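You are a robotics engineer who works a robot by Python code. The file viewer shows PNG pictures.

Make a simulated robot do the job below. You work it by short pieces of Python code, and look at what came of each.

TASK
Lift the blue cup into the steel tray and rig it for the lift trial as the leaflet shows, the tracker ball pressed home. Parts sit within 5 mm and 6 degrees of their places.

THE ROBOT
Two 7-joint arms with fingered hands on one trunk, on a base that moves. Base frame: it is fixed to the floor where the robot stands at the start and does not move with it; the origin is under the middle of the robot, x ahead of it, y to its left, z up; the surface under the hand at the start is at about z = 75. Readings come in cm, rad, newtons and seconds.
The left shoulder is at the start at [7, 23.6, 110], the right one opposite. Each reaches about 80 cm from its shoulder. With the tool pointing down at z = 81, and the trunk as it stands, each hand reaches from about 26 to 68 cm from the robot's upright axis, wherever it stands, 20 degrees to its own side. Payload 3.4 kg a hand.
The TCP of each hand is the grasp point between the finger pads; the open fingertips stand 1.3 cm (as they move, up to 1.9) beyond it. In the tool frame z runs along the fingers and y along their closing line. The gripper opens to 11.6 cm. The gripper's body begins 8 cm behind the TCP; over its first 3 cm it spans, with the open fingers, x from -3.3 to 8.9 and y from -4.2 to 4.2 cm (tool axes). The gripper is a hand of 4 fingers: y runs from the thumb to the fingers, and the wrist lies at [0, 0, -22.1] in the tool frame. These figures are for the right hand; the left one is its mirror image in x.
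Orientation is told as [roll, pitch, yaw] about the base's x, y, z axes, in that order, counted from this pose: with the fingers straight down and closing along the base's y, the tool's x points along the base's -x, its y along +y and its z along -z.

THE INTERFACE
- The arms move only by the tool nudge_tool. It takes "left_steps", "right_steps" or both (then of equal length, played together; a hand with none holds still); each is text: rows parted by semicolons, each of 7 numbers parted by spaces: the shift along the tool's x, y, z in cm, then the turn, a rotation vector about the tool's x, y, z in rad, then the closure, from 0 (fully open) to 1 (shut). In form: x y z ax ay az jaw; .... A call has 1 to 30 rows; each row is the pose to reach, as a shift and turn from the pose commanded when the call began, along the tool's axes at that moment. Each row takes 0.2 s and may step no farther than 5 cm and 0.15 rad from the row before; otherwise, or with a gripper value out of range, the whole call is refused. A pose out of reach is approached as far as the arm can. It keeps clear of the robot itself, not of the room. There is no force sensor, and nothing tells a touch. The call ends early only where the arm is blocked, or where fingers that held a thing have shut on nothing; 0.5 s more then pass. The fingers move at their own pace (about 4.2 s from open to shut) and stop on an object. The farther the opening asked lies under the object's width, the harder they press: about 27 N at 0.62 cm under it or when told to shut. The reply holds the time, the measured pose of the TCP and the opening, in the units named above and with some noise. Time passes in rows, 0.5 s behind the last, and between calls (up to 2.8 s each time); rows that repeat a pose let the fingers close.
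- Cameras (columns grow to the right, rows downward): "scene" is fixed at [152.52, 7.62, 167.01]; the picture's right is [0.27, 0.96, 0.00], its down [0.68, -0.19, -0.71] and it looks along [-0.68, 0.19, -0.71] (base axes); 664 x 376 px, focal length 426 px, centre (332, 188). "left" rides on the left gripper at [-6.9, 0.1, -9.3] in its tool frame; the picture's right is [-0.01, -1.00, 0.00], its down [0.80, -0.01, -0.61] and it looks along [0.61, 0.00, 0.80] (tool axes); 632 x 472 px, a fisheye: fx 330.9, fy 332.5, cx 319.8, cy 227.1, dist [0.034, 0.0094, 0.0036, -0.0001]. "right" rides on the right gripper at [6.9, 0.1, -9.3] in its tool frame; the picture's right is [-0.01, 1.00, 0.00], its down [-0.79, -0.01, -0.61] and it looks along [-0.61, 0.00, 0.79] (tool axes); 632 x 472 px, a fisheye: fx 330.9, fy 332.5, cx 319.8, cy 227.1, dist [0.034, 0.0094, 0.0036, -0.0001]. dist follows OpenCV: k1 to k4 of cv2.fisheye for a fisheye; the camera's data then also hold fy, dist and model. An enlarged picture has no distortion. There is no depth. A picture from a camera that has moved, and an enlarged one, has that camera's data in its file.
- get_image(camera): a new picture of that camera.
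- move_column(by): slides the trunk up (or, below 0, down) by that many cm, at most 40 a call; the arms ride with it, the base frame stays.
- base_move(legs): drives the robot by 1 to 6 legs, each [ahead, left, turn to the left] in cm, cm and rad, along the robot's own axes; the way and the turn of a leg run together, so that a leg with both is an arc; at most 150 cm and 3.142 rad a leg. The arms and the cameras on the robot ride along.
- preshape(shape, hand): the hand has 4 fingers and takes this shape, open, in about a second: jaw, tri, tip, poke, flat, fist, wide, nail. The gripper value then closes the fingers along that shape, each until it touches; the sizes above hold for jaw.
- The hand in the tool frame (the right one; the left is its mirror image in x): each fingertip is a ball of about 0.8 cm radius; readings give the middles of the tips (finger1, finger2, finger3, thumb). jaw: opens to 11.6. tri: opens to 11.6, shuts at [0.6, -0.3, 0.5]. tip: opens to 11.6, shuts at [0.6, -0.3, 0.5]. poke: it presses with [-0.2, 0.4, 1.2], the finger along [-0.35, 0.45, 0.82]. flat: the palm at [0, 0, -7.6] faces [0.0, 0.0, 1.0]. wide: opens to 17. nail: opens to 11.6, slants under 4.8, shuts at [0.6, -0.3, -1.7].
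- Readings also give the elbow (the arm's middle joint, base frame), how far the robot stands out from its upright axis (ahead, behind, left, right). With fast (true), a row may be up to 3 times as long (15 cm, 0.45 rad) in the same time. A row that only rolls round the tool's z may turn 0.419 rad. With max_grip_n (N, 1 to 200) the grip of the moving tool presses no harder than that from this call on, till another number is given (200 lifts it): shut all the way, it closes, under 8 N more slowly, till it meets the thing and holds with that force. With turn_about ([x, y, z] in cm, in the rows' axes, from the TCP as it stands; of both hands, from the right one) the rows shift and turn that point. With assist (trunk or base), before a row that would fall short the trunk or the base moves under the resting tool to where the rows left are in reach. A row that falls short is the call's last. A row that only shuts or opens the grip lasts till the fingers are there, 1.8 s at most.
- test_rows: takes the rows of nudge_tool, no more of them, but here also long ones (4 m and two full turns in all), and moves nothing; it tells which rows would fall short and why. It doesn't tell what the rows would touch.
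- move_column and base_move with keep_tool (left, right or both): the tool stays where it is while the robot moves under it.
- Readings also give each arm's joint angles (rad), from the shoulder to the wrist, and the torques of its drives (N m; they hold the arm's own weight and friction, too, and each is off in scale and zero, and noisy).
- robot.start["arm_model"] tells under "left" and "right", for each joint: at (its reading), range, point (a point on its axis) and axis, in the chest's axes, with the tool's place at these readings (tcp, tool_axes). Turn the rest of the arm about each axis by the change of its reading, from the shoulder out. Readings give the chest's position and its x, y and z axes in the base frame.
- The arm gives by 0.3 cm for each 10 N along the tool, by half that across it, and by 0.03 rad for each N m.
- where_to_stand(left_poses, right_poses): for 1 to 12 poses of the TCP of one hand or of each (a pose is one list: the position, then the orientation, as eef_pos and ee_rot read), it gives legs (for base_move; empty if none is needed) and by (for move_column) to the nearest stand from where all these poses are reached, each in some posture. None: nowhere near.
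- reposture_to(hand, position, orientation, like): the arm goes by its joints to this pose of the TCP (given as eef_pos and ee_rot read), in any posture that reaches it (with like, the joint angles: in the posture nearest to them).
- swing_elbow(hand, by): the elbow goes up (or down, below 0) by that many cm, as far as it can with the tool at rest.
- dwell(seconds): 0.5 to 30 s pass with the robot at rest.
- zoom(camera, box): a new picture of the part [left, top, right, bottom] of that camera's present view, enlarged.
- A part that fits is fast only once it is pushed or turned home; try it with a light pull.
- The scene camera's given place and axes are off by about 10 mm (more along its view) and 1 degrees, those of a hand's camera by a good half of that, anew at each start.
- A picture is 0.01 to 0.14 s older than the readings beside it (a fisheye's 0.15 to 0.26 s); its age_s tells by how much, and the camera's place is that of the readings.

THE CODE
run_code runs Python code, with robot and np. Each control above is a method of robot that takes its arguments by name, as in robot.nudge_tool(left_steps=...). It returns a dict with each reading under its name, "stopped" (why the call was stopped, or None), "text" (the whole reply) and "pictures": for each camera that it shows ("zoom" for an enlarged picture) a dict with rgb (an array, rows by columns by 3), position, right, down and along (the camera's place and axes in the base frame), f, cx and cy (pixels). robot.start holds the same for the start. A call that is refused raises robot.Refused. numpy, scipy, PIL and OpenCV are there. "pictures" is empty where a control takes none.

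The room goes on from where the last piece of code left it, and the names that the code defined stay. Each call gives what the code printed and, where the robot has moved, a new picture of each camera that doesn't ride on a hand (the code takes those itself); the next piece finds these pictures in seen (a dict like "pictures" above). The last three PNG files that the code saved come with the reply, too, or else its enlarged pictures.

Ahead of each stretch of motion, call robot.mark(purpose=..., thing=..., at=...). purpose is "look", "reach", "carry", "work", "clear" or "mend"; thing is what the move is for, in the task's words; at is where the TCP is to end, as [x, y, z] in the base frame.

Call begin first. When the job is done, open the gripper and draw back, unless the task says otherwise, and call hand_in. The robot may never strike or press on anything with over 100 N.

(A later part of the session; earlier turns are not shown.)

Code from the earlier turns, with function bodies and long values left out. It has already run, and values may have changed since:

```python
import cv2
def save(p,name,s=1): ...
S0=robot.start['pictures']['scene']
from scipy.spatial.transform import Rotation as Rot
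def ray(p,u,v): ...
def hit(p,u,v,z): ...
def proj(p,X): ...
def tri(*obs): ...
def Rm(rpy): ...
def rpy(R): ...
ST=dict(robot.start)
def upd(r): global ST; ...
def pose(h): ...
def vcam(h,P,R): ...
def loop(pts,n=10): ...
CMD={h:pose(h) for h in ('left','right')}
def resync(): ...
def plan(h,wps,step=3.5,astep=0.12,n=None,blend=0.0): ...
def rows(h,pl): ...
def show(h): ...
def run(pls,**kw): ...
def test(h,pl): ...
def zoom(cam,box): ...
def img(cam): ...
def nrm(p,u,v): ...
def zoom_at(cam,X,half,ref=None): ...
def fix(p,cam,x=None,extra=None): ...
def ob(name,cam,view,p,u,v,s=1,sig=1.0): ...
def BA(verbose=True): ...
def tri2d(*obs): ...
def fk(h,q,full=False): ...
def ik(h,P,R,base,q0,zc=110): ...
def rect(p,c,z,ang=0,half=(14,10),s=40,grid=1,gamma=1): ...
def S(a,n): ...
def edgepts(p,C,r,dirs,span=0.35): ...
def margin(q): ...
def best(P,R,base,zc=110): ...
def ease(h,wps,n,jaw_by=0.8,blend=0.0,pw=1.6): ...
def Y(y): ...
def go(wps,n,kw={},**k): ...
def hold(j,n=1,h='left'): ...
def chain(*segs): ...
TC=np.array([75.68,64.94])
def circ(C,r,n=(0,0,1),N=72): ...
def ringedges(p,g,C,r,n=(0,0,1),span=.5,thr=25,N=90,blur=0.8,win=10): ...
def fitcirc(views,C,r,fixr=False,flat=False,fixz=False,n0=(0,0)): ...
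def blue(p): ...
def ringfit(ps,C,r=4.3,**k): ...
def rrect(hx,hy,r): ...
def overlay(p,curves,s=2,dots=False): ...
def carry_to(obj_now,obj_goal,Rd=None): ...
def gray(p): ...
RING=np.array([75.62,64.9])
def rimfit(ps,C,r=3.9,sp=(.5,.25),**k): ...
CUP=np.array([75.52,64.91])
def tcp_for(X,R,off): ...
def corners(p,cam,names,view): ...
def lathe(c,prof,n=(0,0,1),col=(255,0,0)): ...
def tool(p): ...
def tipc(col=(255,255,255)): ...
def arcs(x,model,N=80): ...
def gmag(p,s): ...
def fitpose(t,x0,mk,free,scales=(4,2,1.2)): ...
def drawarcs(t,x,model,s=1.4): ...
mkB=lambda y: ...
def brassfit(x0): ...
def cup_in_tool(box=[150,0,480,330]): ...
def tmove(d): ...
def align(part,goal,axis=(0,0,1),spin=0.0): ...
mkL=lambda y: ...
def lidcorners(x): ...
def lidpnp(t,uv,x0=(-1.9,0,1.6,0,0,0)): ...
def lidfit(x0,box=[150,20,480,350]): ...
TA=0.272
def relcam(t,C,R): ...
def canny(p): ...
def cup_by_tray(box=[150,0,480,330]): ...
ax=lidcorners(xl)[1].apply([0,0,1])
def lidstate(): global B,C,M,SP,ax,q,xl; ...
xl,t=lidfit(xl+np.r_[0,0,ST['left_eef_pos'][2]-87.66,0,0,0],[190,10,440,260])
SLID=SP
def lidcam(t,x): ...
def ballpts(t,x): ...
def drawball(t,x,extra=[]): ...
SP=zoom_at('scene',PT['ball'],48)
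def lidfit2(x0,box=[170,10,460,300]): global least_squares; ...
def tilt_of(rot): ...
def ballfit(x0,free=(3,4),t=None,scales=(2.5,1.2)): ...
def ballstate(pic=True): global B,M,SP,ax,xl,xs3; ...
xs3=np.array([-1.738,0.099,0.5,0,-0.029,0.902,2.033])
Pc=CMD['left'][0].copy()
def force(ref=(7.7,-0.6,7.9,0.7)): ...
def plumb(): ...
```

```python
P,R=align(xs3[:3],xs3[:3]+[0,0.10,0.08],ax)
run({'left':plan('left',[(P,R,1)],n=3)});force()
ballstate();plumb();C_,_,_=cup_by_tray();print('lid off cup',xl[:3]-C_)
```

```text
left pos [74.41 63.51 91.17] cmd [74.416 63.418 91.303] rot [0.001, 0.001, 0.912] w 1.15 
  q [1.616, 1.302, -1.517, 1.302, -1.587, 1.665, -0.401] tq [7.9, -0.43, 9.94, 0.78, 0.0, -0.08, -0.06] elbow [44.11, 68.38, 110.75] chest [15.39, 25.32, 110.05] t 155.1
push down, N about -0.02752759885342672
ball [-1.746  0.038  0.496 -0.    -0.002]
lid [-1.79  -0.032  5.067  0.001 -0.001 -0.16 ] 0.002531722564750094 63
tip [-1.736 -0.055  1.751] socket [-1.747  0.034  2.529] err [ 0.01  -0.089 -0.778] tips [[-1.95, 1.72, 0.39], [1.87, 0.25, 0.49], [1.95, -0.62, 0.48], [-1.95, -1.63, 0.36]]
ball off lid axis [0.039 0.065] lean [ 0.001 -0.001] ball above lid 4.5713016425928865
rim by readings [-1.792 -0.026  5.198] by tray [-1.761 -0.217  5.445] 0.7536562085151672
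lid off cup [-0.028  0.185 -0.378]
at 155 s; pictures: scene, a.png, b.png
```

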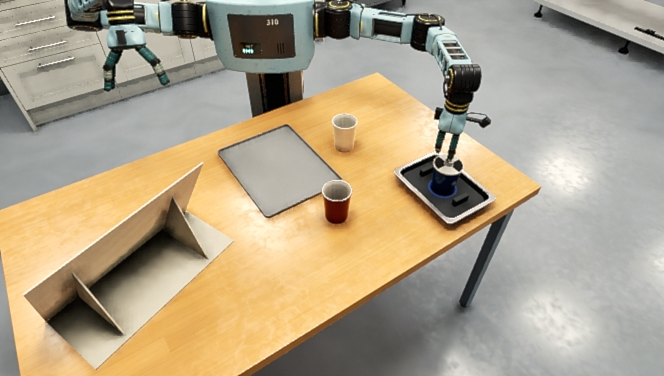

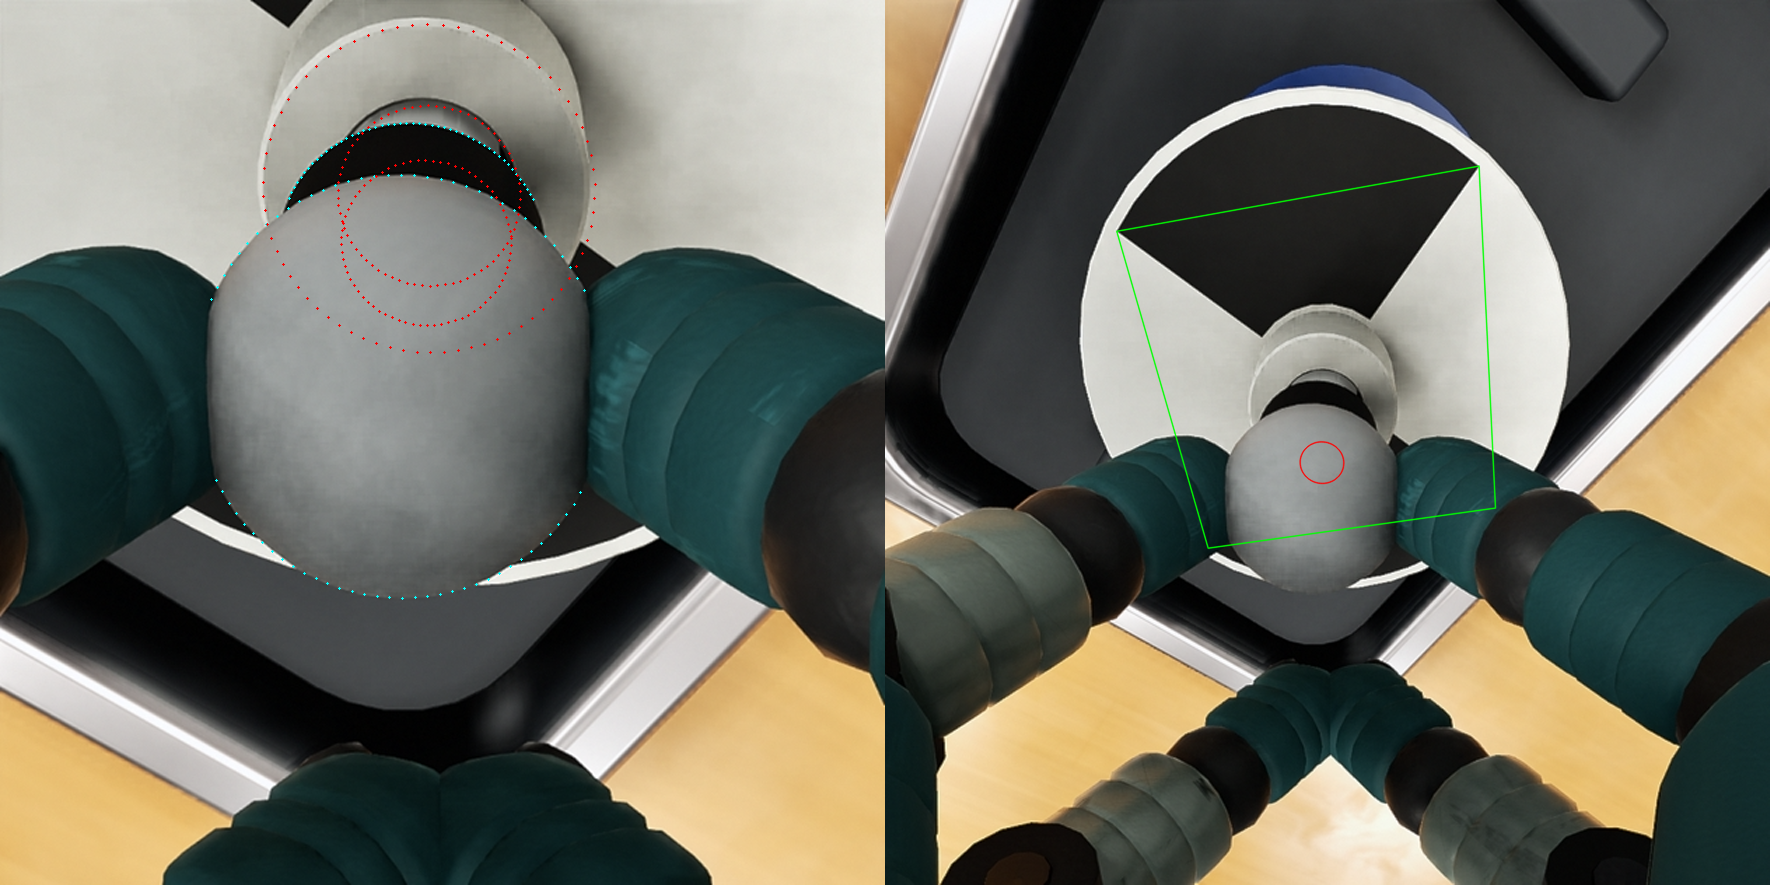

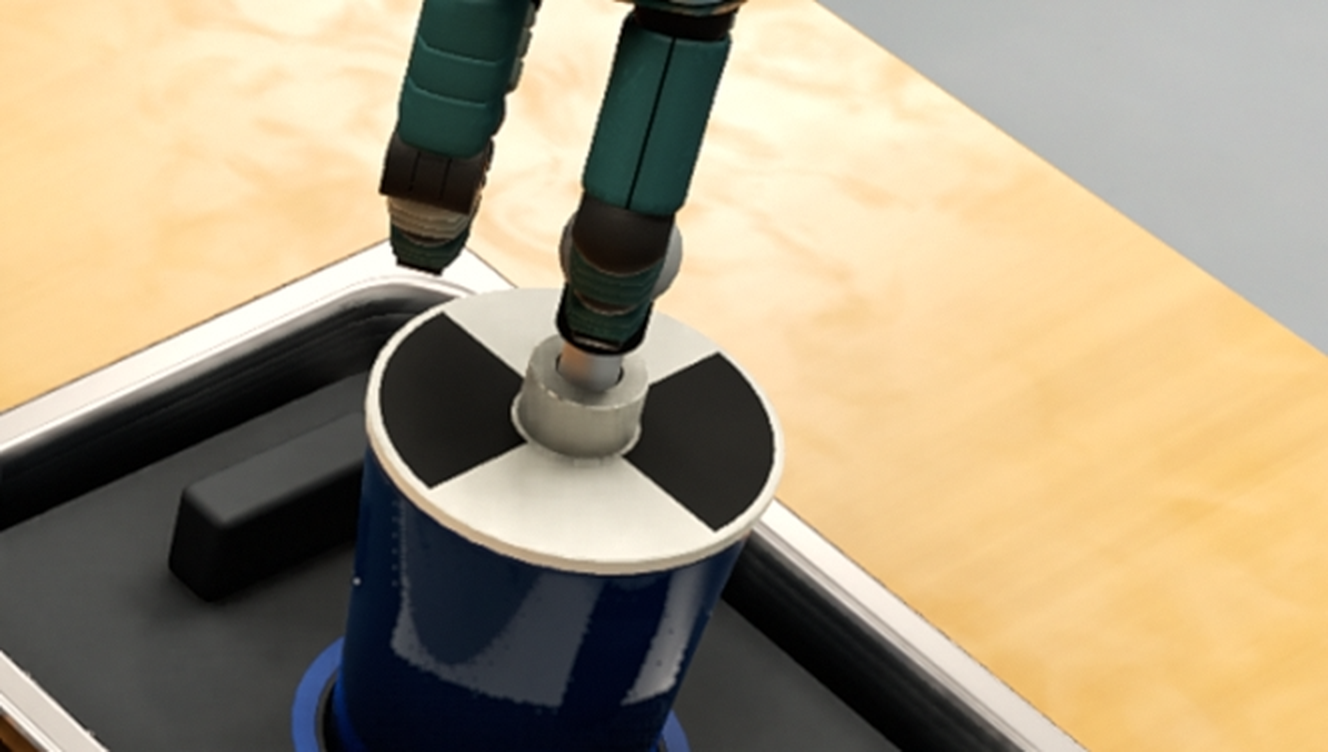

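```python
Pn=tmove([-0.02,-0.27,0])
run({'left':chain(lambda:plan('left',[(Pn+[0,0,.02],None,1)],n=2),lambda:plan('left',[(Pn-[0,0,.5],None,1)],n=4))});force()
ballstate();plumb();C_,_,_=cup_by_tray();print('lid off cup',xl[:3]-C_,'ball off cup',xs3[:2]-C_[:2])
```

```text
left pos [74.59 63.26 91.17] cmd [74.642 63.268 90.803] rot [0.001, -0.005, 0.913] w 1.15 
  q [1.611, 1.292, -1.517, 1.292, -1.588, 1.66, -0.4] tq [6.51, -1.17, 7.22, 0.67, 0.2, -0.08, -0.08] elbow [44.37, 67.98, 110.64] chest [15.26, 25.23, 110.0] t 156.6
push down, N about 0.026280074321219114
ball [-1.748  0.034  0.481 -0.001  0.006]
lid [-1.785  0.078  4.924  0.001  0.005 -0.156] 0.0019777028826797223 66
tip [-1.751  0.055  1.608] socket [-1.75   0.046  2.514] err [-0.001  0.009 -0.906] tips [[-1.95, 1.72, 0.39], [1.87, 0.25, 0.49], [1.95, -0.62, 0.48], [-1.95, -1.63, 0.36]]
ball off lid axis [ 0.059 -0.048] lean [-0.006  0.007] ball above lid 4.443283740671453
rim by readings [-1.848  0.268  5.21 ] by tray [-1.798  0.191  5.314] 0.7781272530555725
lid off cup [ 0.014 -0.113 -0.39 ] ball off cup [ 0.05  -0.157]
at 157 s; pictures: scene, a.png, b.png
```

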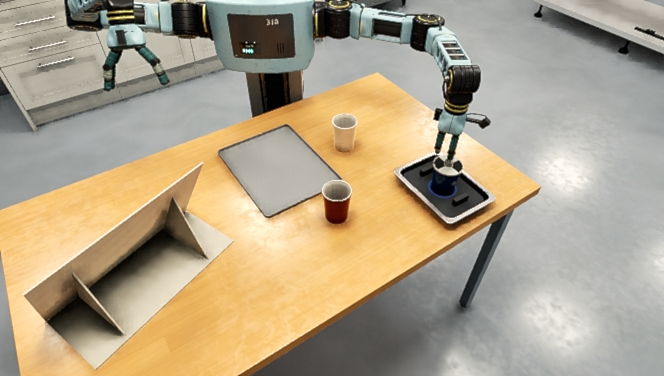

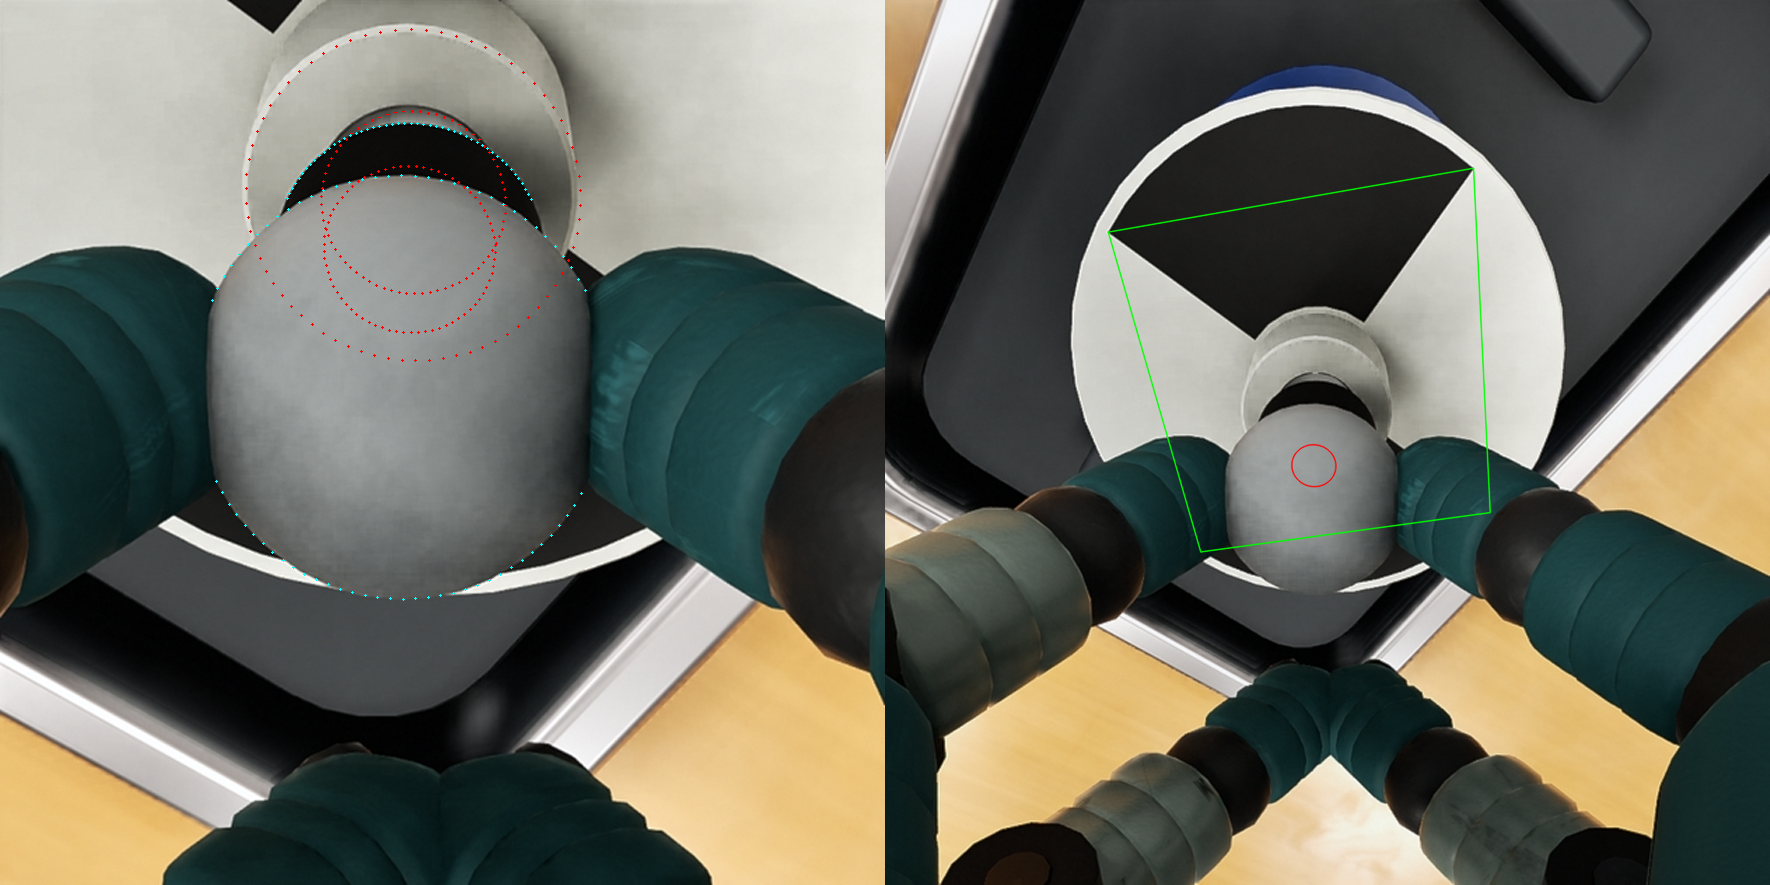

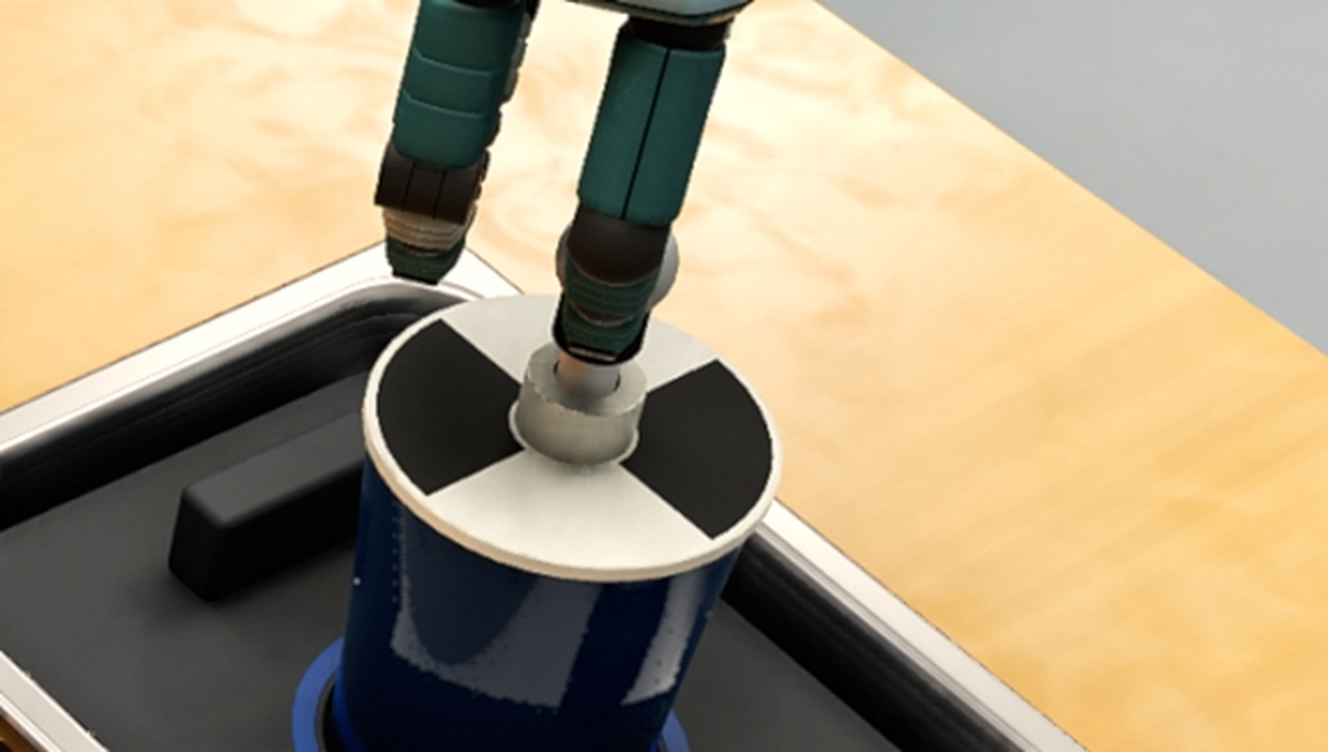

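```python
P=CMD['left'][0]
robot.mark(purpose='clear',thing='tracker ball',at=[71,61,106])
run({'left':chain(lambda:plan('left',[(P+[0,0,.25],None,.9)],n=1),lambda:hold(0.68,1),lambda:ease('left',[(P+[0,0,7],None,0.4),([71,61,106],None,0.0)],13,jaw_by=1,blend=.8))})
LF=img('left');P,R=pose('left');c=R.T@(np.r_[CUP,86.3]-P)
xl,tl=lidfit(np.r_[c,tilt_of(ST['left_ee_rot']),ST['left_ee_rot'][2]-0.911-0.157],[230,0,410,180])
print('lid centre',P+R@xl[:3],'pattern off, deg',np.degrees(ST['left_ee_rot'][2]-np.pi/4-xl[5]-TA))
SF=zoom_at('scene',[75.5,64.9,84],75);ps_=fix(SF,'scene')
cc=[(loop(Rot.from_euler('z',0.275).apply(rrect(12.7,9.35,1.4))+[*TC,78.45]),(0,255,0)),(circ([75.52,65,86.35+4.44],1.2,np.array([75.5,65,90])-ps_['position']),(255,0,0)),(circ([75.5,65,86.35],4.17),(255,0,0))]
S(overlay(ps_,cc),'a.png');z=zoom('left',[150,0,480,250]);S(np.hstack([cv2.resize(LF['rgb'],(884,660)),rect(fix(z,'left'),RING,78.5,TA,half=(14,11),s=30,grid=0)]),'b.png')
SN=img('scene');S(np.vstack([S0['rgb'],SN['rgb']]),'c.png')
```

```text
left pos [ 70.9   61.2  105.94] cmd [ 71.  61. 106.] rot [0.003, -0.005, 0.911] w 11.59 
  q [2.051, 1.253, -1.602, 1.342, -1.522, 2.014, -0.304] tq [7.13, -3.44, 7.72, 0.75, 0.11, 0.11, -0.05] elbow [43.9, 68.19, 114.99] chest [15.29, 25.2, 109.77] t 160.7
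lid [-5.646 -1.383 19.772 -0.004  0.033 -0.155] 0.002229517003984771 55
lid centre [75.467 64.928 86.192] pattern off, deg 0.49722906061453204
at 161 s; pictures: scene, a.png, b.png, c.png
```

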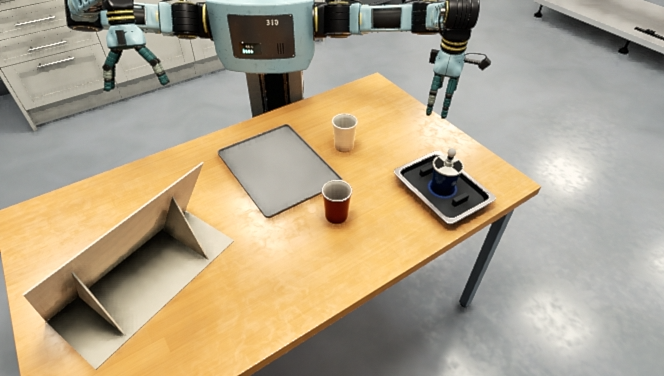

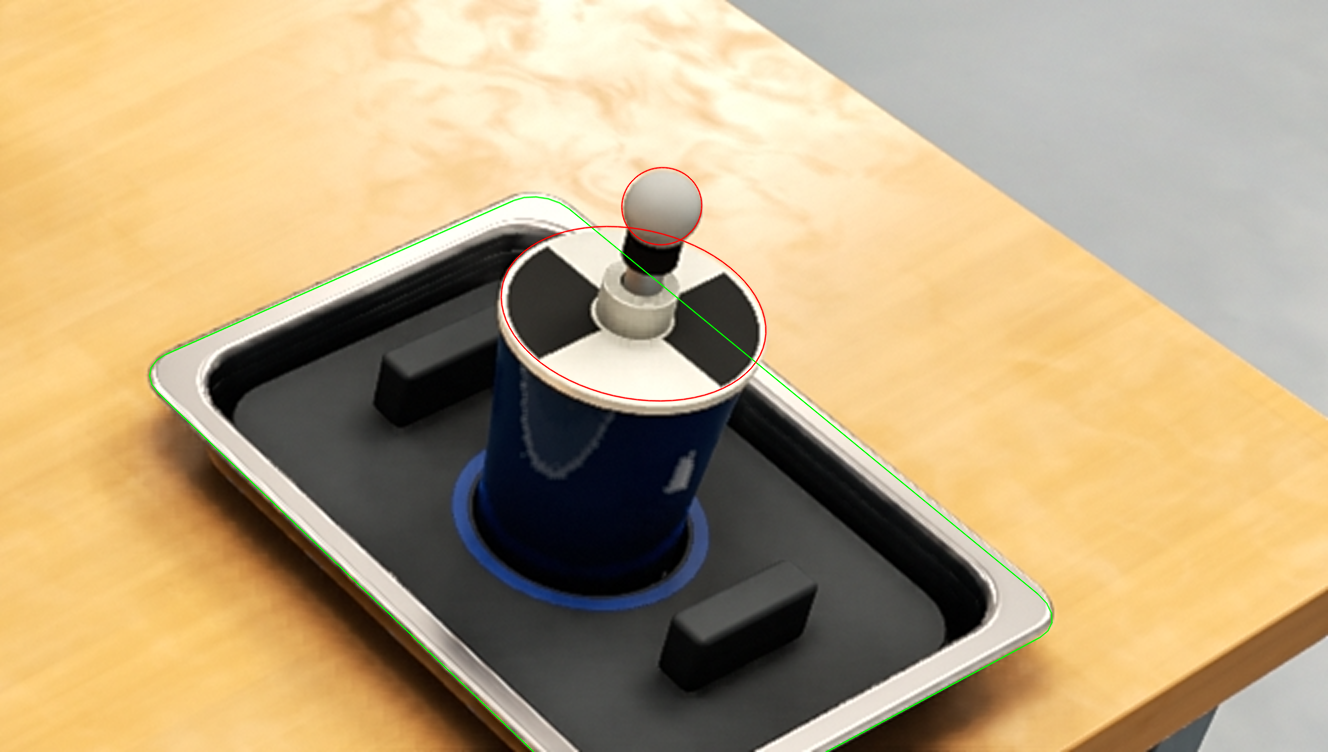

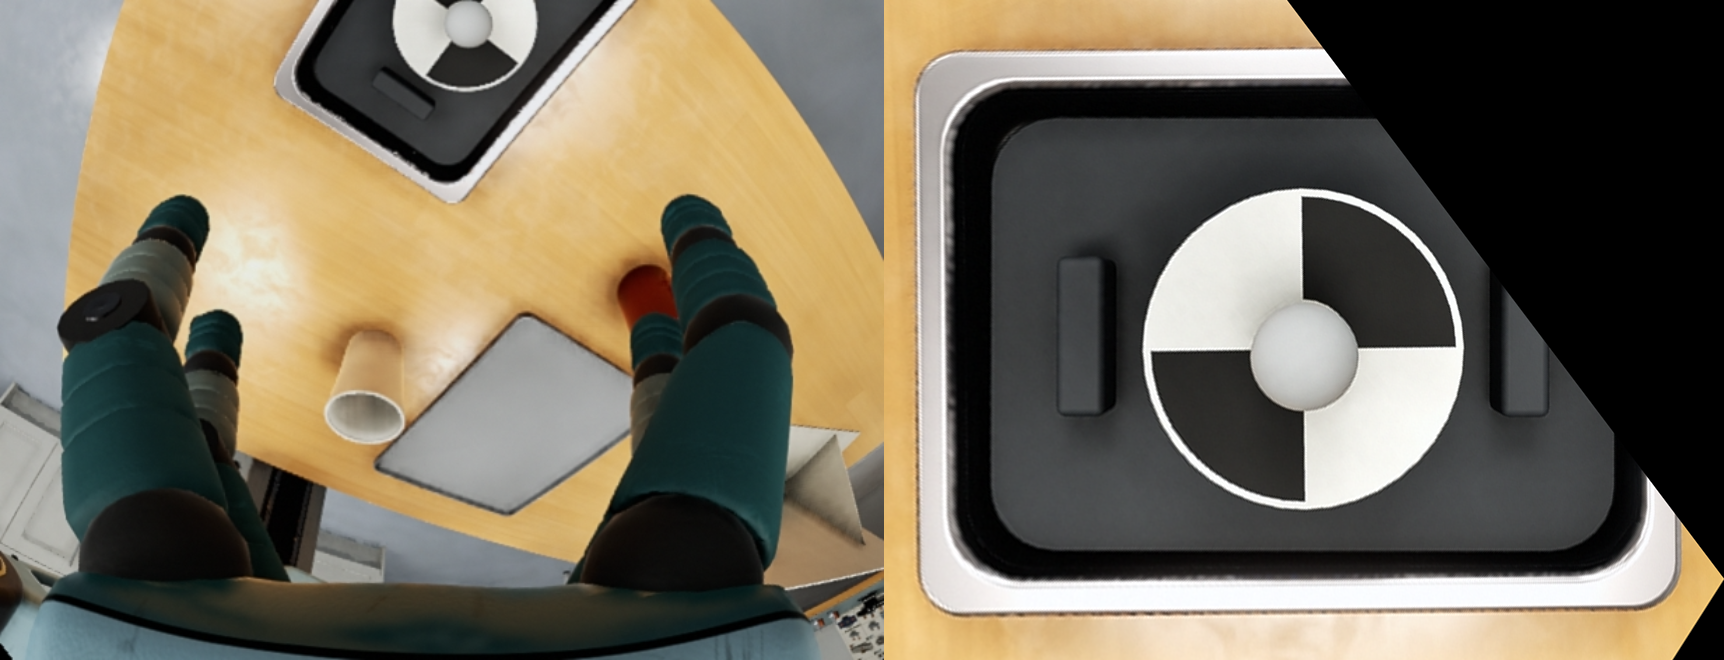

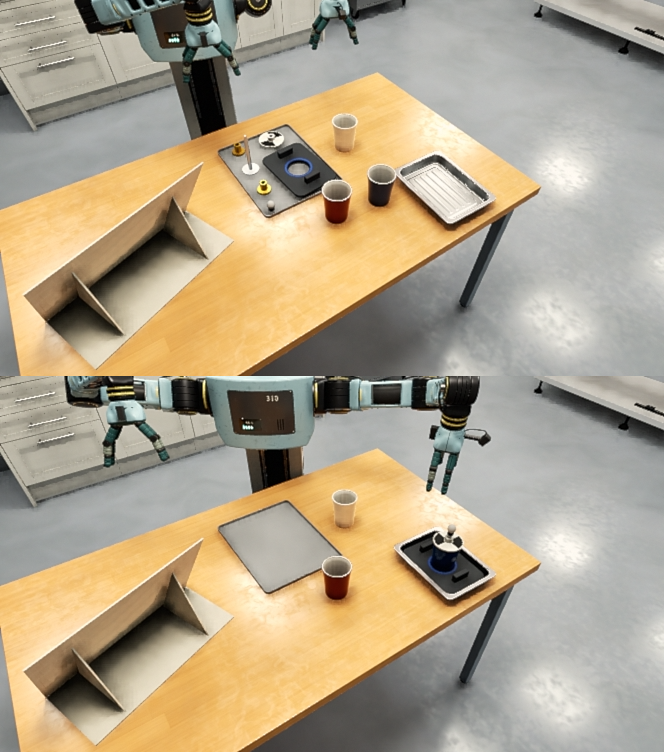

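Request:
hand_in()

```text
Handed in.
```

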